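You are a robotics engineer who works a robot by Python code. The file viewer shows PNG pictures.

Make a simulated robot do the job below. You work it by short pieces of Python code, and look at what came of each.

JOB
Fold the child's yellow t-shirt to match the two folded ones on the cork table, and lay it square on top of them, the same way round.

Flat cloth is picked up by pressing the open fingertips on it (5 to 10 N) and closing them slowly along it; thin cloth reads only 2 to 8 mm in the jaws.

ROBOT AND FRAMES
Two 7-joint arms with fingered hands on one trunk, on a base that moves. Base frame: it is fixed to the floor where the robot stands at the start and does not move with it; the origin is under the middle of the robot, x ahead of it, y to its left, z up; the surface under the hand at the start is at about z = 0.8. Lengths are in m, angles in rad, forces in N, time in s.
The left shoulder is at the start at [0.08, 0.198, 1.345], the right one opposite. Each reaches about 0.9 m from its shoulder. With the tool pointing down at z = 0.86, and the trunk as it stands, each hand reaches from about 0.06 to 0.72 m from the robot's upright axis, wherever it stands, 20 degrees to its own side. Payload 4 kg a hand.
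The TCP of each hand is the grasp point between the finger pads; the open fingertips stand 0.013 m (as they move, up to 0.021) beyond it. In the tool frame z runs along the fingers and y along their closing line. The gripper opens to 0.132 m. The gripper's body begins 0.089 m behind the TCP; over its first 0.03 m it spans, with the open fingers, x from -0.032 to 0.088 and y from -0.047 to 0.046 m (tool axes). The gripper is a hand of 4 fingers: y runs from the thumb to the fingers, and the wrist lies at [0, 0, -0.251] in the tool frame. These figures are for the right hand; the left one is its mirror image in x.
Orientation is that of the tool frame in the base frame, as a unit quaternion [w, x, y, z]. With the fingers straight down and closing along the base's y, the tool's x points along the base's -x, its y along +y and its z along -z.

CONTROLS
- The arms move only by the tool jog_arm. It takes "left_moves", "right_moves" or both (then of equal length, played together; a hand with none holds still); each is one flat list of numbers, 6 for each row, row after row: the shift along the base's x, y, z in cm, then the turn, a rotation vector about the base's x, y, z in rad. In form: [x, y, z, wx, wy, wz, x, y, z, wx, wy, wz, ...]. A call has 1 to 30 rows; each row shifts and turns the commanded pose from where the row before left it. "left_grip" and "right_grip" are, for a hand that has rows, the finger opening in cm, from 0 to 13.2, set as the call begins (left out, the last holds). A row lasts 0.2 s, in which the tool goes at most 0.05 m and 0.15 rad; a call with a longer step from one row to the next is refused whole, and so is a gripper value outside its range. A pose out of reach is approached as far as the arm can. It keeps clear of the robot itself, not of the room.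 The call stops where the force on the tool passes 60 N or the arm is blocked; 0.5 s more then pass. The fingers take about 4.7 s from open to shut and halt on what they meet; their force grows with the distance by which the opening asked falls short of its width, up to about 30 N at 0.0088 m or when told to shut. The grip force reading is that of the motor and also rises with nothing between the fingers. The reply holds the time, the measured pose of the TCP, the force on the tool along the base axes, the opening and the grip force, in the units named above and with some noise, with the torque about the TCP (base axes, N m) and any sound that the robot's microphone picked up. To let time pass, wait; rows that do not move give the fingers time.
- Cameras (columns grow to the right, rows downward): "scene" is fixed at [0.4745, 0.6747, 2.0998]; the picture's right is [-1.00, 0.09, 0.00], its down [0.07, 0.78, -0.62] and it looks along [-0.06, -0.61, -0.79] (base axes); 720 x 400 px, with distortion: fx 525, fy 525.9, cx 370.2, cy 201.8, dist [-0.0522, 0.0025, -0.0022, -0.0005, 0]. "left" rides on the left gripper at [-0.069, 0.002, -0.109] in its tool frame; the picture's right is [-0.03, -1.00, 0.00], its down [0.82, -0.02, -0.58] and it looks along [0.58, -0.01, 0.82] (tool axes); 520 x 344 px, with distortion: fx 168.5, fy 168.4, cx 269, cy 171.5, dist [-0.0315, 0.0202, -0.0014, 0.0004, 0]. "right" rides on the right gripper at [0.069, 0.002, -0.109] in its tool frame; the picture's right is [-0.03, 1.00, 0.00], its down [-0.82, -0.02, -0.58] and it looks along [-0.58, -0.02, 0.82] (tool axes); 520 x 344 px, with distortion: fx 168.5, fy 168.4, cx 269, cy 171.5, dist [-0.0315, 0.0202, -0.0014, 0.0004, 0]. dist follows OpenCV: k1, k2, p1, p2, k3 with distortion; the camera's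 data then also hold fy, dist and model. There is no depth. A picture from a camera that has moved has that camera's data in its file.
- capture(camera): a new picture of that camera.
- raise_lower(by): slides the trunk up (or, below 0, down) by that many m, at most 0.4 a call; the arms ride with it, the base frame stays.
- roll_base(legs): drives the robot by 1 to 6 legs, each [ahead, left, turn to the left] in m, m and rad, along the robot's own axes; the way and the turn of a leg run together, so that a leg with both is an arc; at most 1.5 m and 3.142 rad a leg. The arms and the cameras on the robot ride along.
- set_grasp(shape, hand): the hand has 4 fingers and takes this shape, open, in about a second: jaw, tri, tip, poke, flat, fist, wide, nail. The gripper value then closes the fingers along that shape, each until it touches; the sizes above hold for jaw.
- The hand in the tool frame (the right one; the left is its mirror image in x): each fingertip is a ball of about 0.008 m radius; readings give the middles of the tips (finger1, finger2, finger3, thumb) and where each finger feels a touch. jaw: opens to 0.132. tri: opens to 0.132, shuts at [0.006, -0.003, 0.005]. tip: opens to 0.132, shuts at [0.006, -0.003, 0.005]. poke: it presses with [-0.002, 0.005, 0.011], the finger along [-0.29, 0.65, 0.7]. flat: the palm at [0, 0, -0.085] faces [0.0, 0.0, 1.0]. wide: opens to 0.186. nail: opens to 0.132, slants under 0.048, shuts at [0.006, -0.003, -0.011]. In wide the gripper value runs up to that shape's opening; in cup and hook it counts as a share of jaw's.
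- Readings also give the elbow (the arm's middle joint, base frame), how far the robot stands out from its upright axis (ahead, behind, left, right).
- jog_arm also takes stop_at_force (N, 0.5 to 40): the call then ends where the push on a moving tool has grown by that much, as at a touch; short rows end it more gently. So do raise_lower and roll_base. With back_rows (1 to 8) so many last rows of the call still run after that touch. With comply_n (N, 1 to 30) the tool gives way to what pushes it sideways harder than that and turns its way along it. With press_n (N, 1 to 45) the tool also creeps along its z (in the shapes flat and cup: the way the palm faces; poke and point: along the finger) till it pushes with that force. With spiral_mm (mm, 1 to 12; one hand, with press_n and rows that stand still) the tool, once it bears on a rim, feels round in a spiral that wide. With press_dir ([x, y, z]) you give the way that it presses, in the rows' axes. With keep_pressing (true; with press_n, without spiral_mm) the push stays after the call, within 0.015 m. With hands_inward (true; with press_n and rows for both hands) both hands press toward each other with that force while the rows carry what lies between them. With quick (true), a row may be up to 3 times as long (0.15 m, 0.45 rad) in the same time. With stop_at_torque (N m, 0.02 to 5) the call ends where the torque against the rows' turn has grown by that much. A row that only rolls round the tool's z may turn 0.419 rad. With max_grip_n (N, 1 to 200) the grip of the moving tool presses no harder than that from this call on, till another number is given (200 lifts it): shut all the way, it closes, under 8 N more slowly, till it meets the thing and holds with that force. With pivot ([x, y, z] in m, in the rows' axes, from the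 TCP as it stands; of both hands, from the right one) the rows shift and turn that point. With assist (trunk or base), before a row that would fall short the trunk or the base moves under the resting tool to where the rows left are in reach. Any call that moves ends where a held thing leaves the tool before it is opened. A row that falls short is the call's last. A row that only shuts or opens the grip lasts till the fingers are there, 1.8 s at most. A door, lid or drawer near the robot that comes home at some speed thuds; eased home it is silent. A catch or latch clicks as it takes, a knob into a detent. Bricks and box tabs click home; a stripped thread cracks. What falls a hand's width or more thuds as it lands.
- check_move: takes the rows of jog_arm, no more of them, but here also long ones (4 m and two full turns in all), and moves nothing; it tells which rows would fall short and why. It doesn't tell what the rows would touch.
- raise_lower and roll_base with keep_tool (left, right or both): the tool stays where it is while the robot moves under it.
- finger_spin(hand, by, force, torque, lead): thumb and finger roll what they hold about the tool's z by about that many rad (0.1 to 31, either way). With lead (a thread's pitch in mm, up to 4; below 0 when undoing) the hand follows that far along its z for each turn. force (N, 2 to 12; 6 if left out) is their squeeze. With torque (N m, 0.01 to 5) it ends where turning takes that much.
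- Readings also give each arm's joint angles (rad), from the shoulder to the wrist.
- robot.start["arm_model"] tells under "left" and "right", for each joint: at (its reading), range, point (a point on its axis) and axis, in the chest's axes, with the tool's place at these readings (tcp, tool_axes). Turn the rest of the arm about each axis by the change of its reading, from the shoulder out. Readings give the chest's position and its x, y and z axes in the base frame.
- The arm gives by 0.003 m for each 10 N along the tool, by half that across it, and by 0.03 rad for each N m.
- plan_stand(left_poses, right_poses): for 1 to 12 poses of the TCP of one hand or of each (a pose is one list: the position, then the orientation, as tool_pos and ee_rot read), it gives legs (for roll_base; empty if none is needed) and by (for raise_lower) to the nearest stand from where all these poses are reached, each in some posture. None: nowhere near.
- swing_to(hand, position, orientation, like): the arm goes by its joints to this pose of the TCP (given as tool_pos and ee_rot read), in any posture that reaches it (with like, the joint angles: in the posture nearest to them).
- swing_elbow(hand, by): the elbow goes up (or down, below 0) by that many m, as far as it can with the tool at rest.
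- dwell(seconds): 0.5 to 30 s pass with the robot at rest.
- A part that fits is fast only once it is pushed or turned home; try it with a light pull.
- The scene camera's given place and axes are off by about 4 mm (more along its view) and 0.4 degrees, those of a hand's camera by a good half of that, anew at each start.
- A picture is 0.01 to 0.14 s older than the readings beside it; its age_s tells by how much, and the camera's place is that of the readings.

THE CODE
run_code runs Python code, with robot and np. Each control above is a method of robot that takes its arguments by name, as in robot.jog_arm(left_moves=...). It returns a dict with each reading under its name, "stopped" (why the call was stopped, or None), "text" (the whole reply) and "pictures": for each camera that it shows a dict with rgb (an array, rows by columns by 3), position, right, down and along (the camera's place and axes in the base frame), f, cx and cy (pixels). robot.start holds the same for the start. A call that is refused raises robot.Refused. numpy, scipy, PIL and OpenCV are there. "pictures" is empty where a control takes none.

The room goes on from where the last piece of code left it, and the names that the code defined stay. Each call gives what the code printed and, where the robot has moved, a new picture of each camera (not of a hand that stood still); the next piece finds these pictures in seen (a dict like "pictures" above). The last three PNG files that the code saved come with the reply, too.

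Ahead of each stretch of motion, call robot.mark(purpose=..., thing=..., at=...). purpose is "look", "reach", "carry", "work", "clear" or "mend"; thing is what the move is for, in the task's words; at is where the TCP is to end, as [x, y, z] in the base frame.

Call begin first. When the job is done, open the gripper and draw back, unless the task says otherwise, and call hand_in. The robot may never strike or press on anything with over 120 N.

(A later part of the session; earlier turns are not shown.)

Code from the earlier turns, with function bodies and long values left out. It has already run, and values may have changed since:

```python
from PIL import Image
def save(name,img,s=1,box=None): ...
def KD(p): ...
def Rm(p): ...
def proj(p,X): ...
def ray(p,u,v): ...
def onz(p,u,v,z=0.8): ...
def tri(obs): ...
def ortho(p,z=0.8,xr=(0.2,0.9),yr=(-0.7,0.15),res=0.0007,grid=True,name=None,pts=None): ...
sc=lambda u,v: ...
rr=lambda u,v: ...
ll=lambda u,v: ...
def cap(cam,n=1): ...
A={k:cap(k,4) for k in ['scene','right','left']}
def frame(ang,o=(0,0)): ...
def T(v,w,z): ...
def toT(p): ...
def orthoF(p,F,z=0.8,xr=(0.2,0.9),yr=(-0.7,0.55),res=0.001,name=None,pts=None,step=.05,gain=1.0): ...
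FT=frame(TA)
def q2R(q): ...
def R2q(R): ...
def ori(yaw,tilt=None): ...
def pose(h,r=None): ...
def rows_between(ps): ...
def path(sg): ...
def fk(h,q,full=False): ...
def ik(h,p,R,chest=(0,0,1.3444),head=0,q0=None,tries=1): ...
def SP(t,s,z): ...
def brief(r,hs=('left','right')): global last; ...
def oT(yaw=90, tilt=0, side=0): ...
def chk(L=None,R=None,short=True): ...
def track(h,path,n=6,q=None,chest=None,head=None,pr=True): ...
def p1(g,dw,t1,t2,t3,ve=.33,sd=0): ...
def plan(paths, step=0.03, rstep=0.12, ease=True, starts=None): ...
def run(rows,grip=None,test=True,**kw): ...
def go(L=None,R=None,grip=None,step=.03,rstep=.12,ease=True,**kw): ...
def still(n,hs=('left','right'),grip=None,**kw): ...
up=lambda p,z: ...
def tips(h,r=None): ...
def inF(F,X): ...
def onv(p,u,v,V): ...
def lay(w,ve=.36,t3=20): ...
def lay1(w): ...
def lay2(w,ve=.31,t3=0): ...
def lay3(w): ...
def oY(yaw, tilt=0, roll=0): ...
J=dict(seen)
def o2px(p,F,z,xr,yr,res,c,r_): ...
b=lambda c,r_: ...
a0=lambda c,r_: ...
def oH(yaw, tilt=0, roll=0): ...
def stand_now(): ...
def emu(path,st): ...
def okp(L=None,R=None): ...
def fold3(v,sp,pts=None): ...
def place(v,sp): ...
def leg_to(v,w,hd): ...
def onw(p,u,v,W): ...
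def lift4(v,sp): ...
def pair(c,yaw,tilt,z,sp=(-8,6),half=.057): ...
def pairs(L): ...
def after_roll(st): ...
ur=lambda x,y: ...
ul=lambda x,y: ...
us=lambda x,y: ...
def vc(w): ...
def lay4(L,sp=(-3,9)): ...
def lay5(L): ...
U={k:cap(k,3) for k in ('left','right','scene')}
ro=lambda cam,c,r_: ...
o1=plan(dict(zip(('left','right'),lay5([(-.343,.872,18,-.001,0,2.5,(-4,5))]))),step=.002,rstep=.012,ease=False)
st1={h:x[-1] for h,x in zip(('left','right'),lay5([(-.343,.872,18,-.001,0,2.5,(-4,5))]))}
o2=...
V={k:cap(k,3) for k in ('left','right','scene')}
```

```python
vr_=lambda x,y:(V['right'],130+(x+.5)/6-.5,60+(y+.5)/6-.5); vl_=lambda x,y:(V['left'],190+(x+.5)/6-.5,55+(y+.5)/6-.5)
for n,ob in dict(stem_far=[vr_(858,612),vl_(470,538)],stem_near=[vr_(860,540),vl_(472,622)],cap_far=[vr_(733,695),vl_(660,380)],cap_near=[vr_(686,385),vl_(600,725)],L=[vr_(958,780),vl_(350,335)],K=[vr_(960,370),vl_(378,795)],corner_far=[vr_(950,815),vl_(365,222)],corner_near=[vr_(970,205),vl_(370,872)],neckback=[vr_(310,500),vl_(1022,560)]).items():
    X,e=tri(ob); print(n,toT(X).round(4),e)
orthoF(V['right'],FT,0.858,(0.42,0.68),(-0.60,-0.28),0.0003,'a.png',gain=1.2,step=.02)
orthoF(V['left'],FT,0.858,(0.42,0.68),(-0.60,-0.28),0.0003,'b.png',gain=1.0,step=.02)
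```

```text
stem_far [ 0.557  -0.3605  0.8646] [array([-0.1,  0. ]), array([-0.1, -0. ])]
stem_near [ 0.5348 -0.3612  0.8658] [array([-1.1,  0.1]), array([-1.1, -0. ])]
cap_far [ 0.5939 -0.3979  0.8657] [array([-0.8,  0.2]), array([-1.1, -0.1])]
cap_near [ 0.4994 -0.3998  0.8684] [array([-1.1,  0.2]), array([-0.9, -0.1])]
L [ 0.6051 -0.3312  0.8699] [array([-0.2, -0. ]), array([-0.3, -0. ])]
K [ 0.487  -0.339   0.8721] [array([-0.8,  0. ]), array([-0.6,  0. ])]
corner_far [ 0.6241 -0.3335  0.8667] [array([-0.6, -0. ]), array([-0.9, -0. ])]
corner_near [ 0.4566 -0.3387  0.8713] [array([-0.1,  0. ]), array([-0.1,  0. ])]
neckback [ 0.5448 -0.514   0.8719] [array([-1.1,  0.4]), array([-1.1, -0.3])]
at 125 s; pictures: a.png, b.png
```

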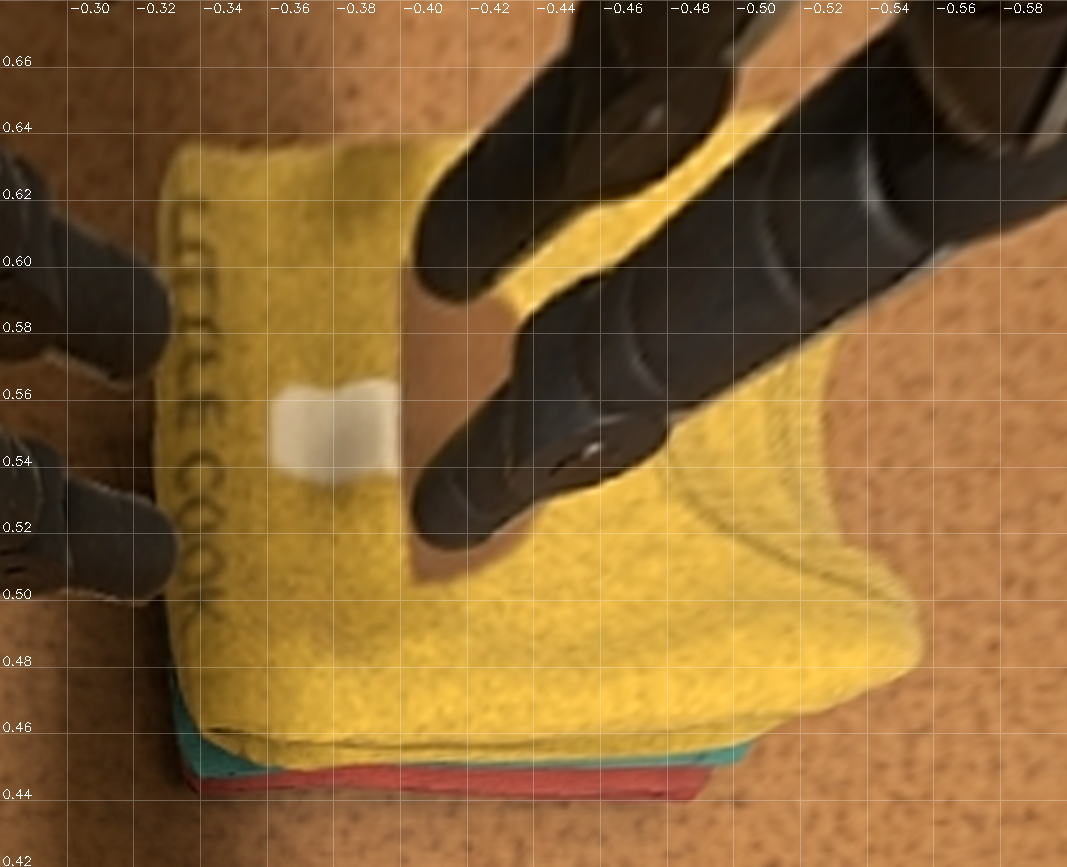

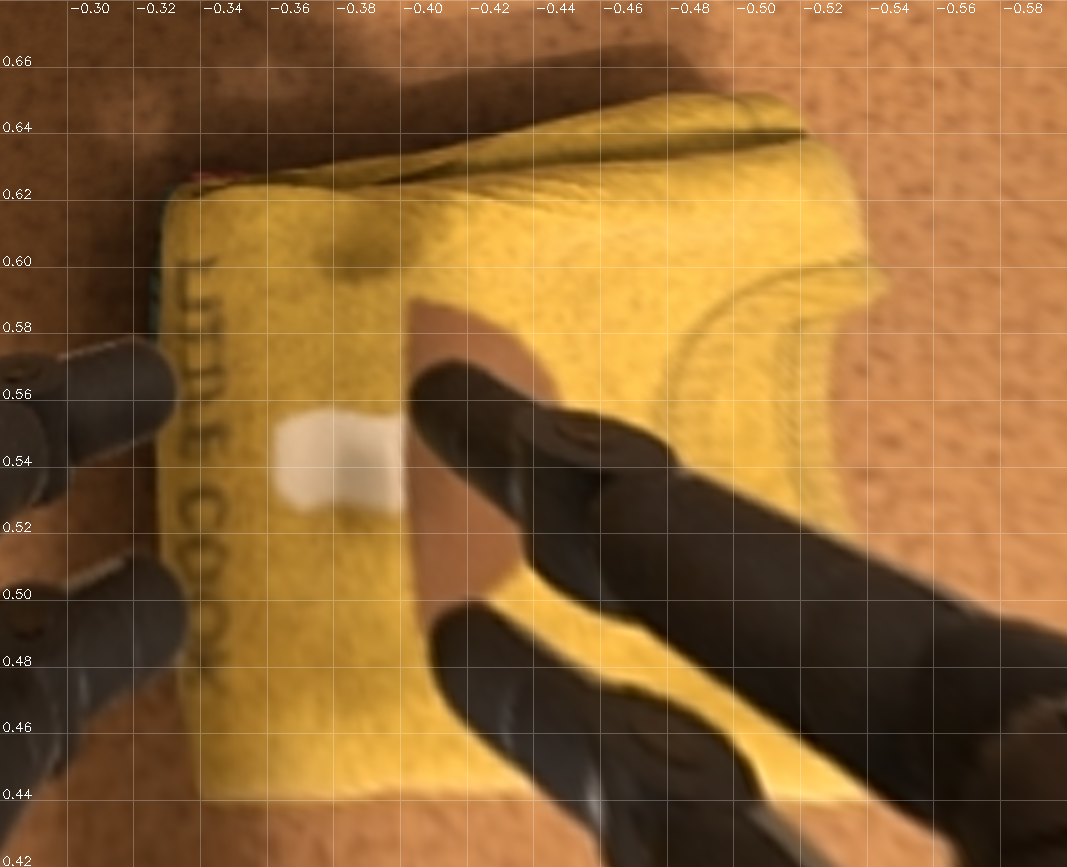

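```python
u_r=lambda x,y:(U['right'],90+(x+.5)/6-.5,65+(y+.5)/6-.5); u_l=lambda x,y:(U['left'],230+(x+.5)/6-.5,65+(y+.5)/6-.5)
for n,ob in dict(near_shoulder=[u_r(80,352),vr_(108,232)],near_sh_low=[u_r(155,293),vr_(180,177)],hem_near=[u_r(280,235),vr_(250,135)],teal_corner=[u_r(318,185),vr_(240,105)],red_corner=[u_r(375,110),vr_(275,48)],
                 collar_near=[u_r(375,572),vr_(240,375)],far_shoulder=[u_l(1228,208),vl_(1188,175)],hem_far=[u_l(1205,103),vl_(1170,92)],collar_far=[u_l(1130,440),vl_(1162,350)]).items():
    X,e=tri(ob); print(n,toT(X).round(4),e)
```

```text
near_shoulder [ 0.4745 -0.5366  0.8731] [array([0.7, 0.7]), array([-0.4, -0.6])]
near_sh_low [ 0.4633 -0.5155  0.8672] [array([0.5, 0.6]), array([-0.3, -0.5])]
hem_near [ 0.4603 -0.5134  0.8452] [array([0.2, 0.2]), array([-0.1, -0.2])]
teal_corner [ 0.4609 -0.538   0.8194] [array([-0. , -0.1]), array([0., 0.])]
red_corner [ 0.4513 -0.5381  0.8005] [array([0.1, 0.1]), array([-0. , -0.1])]
collar_near [ 0.5223 -0.5263  0.8581] [array([-5.9, -4.3]), array([4.6, 3.7])]
far_shoulder [ 0.6378 -0.522   0.862 ] [array([-0.2,  0.3]), array([ 0.1, -0.2])]
hem_far [ 0.6518 -0.5166  0.8525] [array([ 0.1, -0.2]), array([-0.1,  0.1])]
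collar_far [ 0.5975 -0.5367  0.8648] [array([ 1.2, -1.2]), array([-0.8,  1. ])]
at 125 s; pictures: none, as the robot has not moved
```

```python
robot.mark(purpose='work',thing="folded yellow t-shirt, pat the raised shoulder flat",at=[float(x) for x in T(.488,-.487,.866)])
Rp=[(T(.485,-.44,.935),oH(2.5,5,3)),(T(.488,-.487,.895),oH(2.5,0,0))]
print(okp(None,Rp+[(T(.488,-.487,.862),oH(2.5,0,0))]))
r=go(None,Rp,step=.025)
r=go(None,[(T(.488,-.487,.864),oH(2.5,0,0))],step=.005,ease=False,stop_at_force=5)
print(inF(FT,tips('right')).round(4))
```

```text
ok
t 127.4 stopped None base [-0.0092, -0.1326, -1.116] chest [-0.0027, -0.1305, 1.3403]
  right T [ 0.4883 -0.4876  0.8946] F [4.4, 1.4, 5.4] w 0.035 g 0.0 q [-0.559, 0.756, 0.22, 0.691, 2.454, 2.049, 0.545]
t 129.3 stopped None base [-0.0092, -0.1326, -1.116] chest [-0.0034, -0.1297, 1.3404]
  right T [ 0.4881 -0.4866  0.8654] F [-0.8, -2.4, 3.2] w 0.0353 g 0.3 q [-0.56, 0.798, 0.134, 0.648, 2.524, 1.918, 0.606]
[[ 0.4687 -0.4625  0.8605]
 [ 0.5049 -0.4606  0.8603]
 [ 0.5073 -0.512   0.8598]
 [ 0.4723 -0.5129  0.8602]]
at 129 s; pictures: scene, right
```

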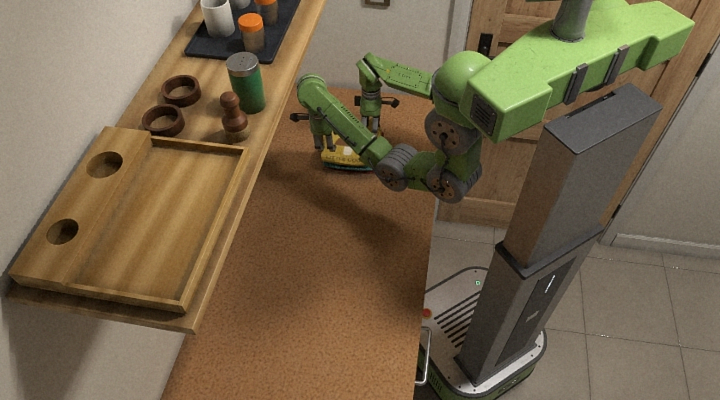

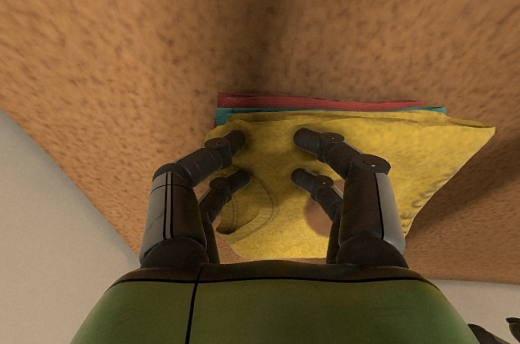

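```python
robot.mark(purpose='clear',thing="folded yellow t-shirt, lift off",at=[float(x) for x in T(.45,-.49,.96)])
r=go(None,[(T(.488,-.487,.90),oH(2.5,0,0)),(T(.45,-.49,.96),oH(5,3,3))],step=.02)
W_={k:cap(k,3) for k in ('left','right')}
save('a.png',np.clip(W_['right']['rgb']*1.3,0,255).astype(np.uint8),6,(200,80,420,240)); save('b.png',W_['left']['rgb'],6,(190,55,410,215))
```

```text
t 131.4 stopped None base [-0.0092, -0.1326, -1.116] chest [-0.0032, -0.1301, 1.3403]
  right T [ 0.4498 -0.49    0.9589] F [-1.0, -2.6, -2.8] w 0.035 g 0.0 q [-0.548, 0.431, 0.588, 0.934, 2.196, 2.407, 0.25]
at 131 s; pictures: scene, right, a.png, b.png
```

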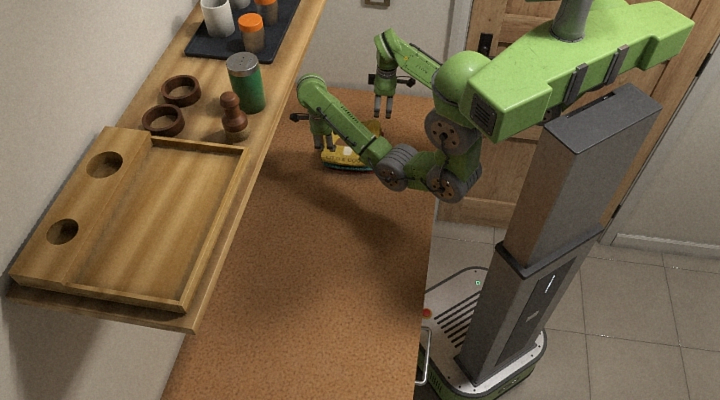

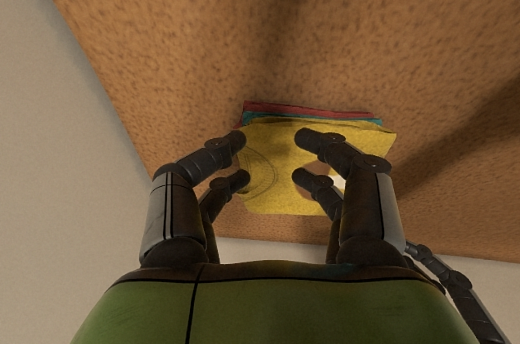

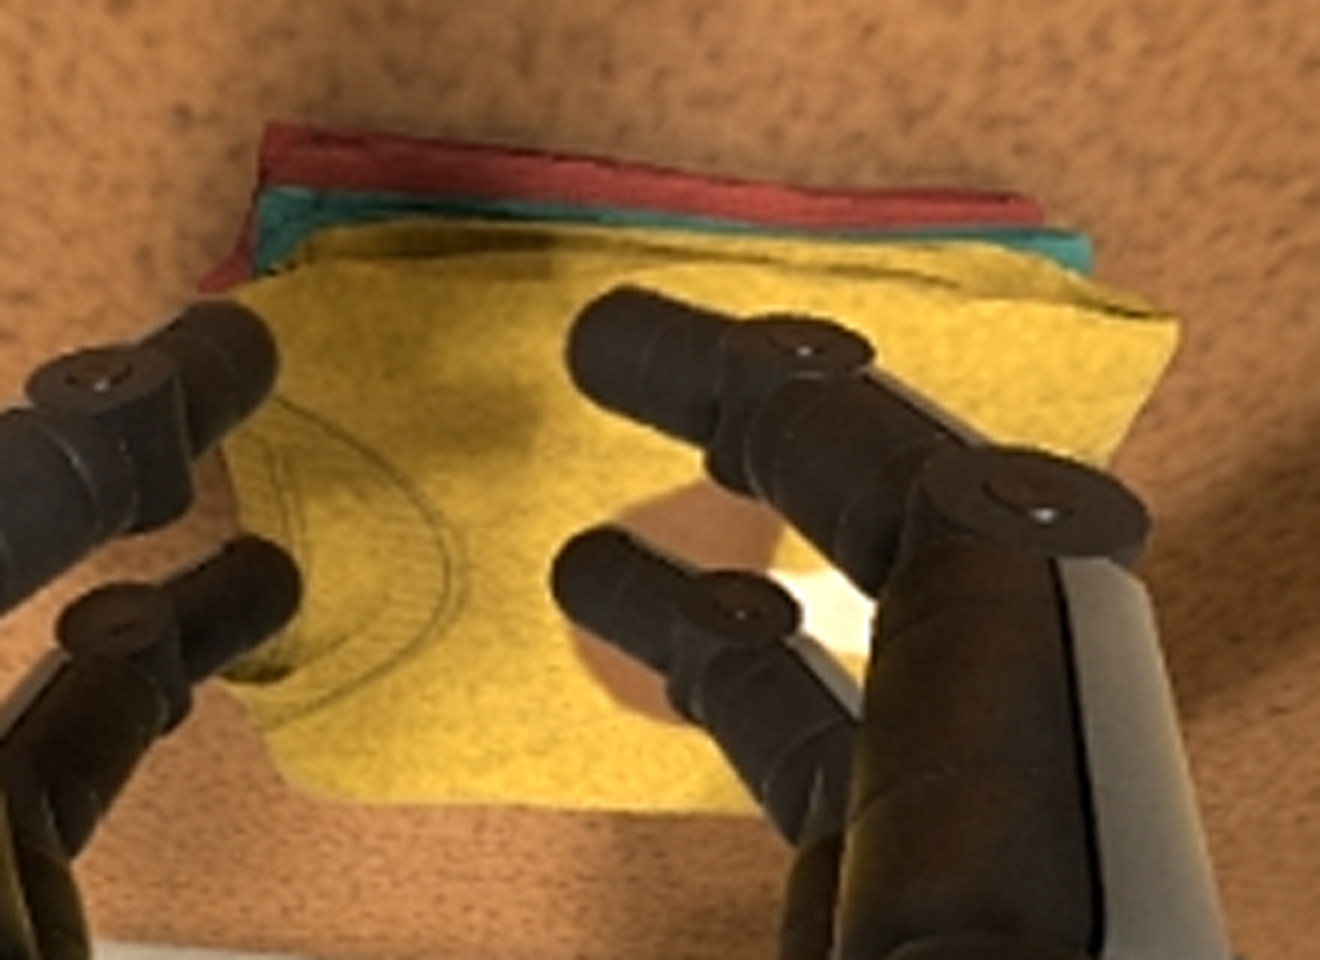

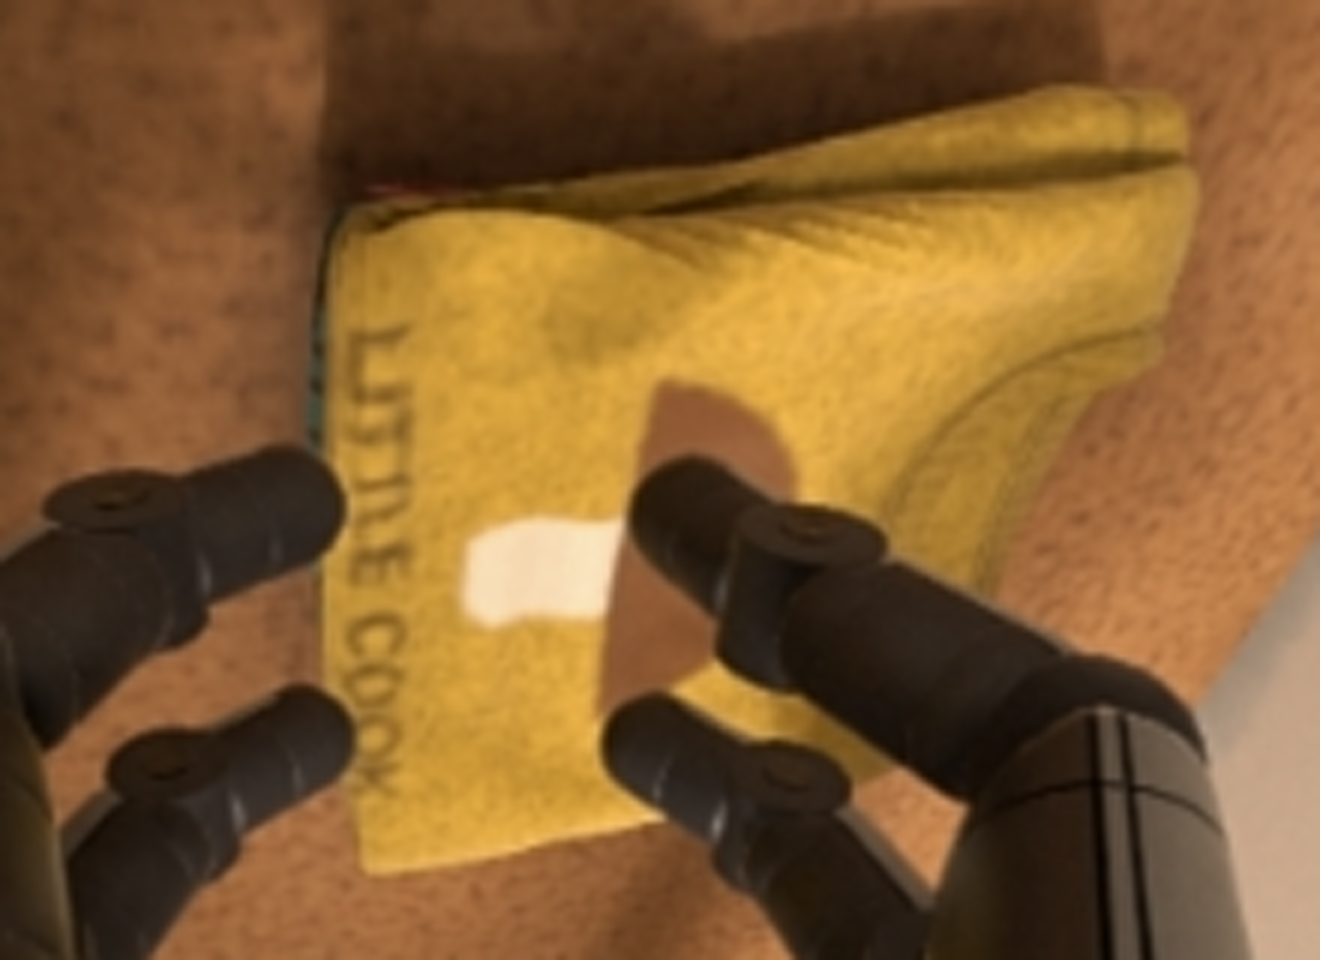

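```python
Lp=[(T(.50,-.36,.985),oH(20,12,-4)),(T(.33,-.40,.99),oH(40,15,-3))]
Rp=[(T(.33,-.51,.98),oH(22,8,3)),(T(.15,-.53,.99),oH(40,15,3))]
print(okp(Lp,Rp))
robot.mark(purpose='clear',thing="hands clear of the stack",at=[float(x) for x in Rp[-1][0]])
r=go(Lp,Rp,grip=9,step=.028)
```

```text
ok
t 135.1 stopped None base [-0.0092, -0.1326, -1.116] chest [-0.0059, -0.1291, 1.3449]
  left T [ 0.3296 -0.4     0.9897] F [-2.4, -1.4, -1.6] w 0.0886 g 0.1 q [-0.475, -0.531, 1.065, 1.7, 1.988, 2.616, -0.66]
  right T [ 0.1495 -0.5292  0.9896] F [-1.0, -1.7, -2.0] w 0.0886 g 0.1 q [-0.059, -0.826, 1.189, 1.819, 2.211, 2.475, -0.871]
at 135 s; pictures: scene, right, left
```

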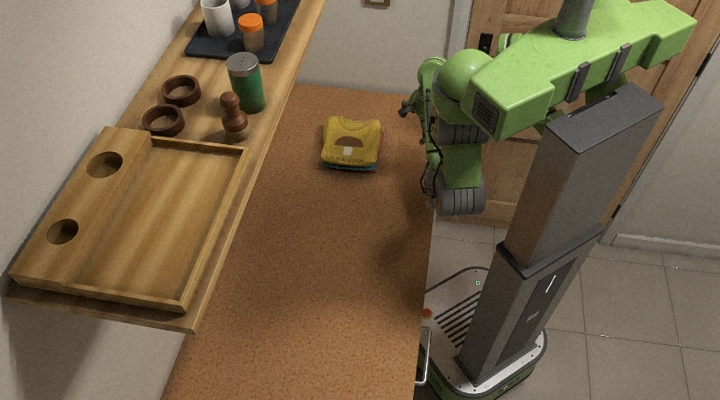

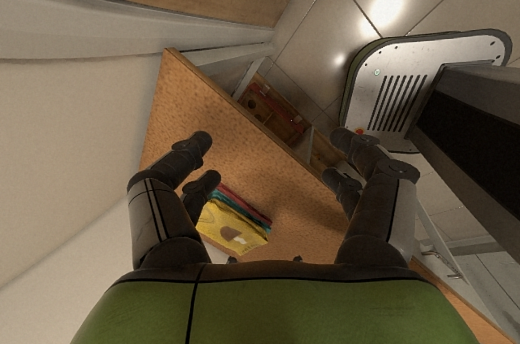

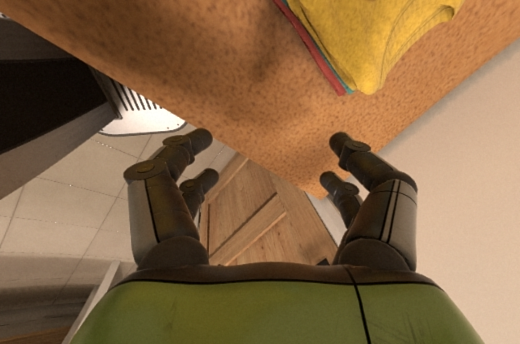

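```python
Z=cap('scene',6)
box=(305,95,405,185)
a1=np.clip(J['scene']['rgb'][box[1]:box[3],box[0]:box[2]]*1.3,0,255).astype(np.uint8); a2=np.clip(Z['rgb'][box[1]:box[3],box[0]:box[2]]*1.3,0,255).astype(np.uint8)
save('a.png',np.concatenate([a1,a2],1),7)
i1=orthoF(J['scene'],FT,0.836,(0.42,0.68),(-0.58,-0.29),0.0004,gain=1.3,step=.02); i2=orthoF(Z,FT,0.861,(0.42,0.68),(-0.58,-0.29),0.0004,gain=1.3,step=.02)
Image.fromarray(np.concatenate([i1,i2],1)).save('b.png')
save('c.png',np.concatenate([A['scene']['rgb'][:340,:340],Z['rgb'][:340,:340]],1),2)
```

```text
at 135 s; pictures: a.png, b.png, c.png
```

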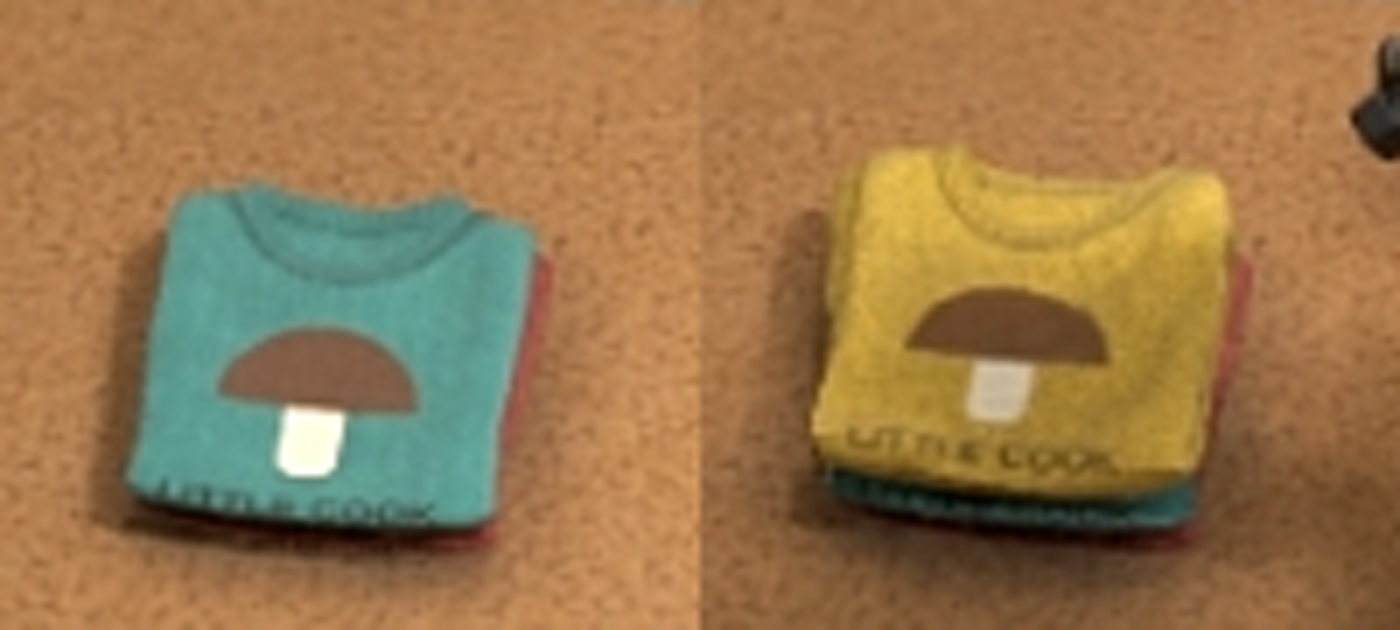

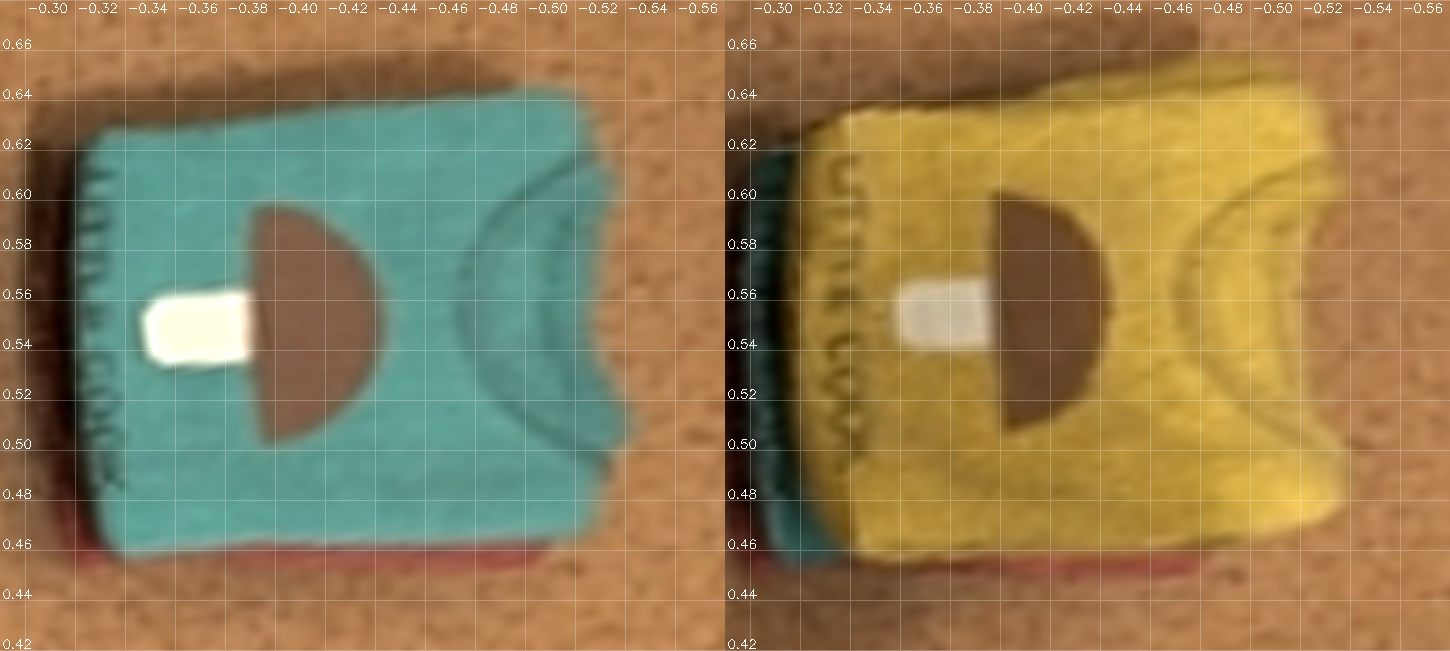

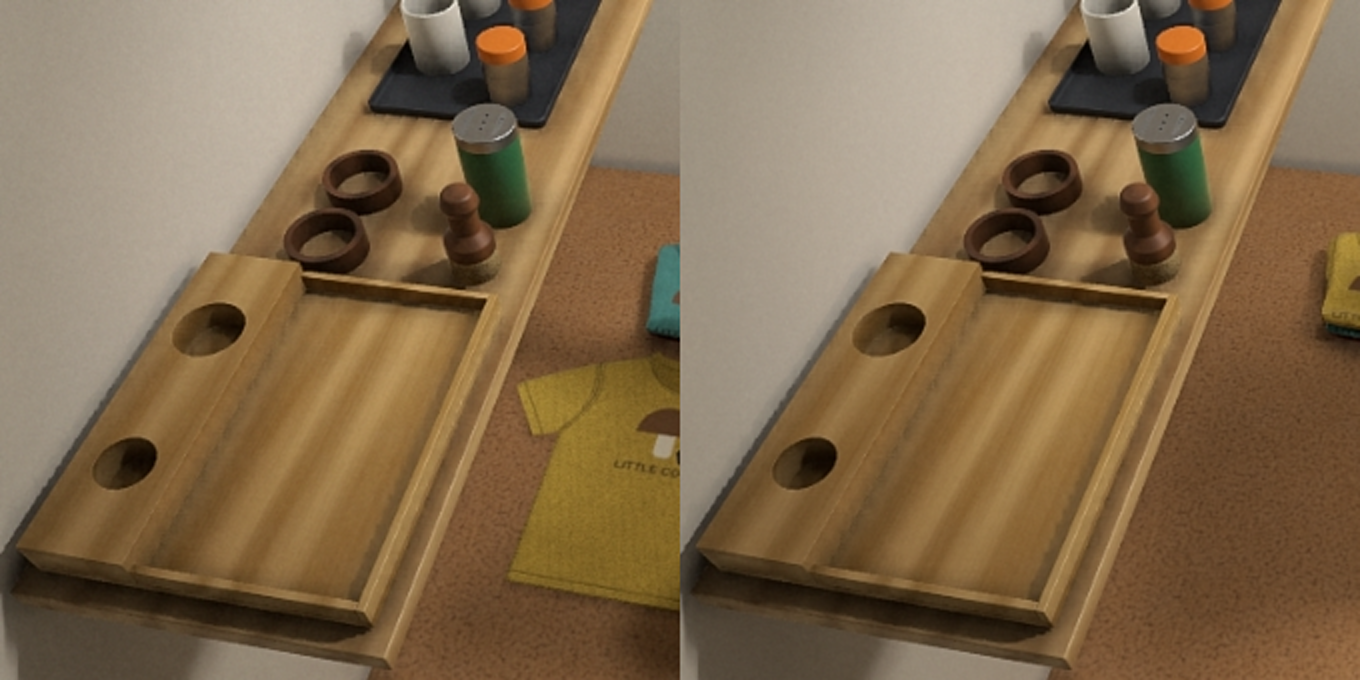

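Request:
hand_in()

```text
Handed in.
```

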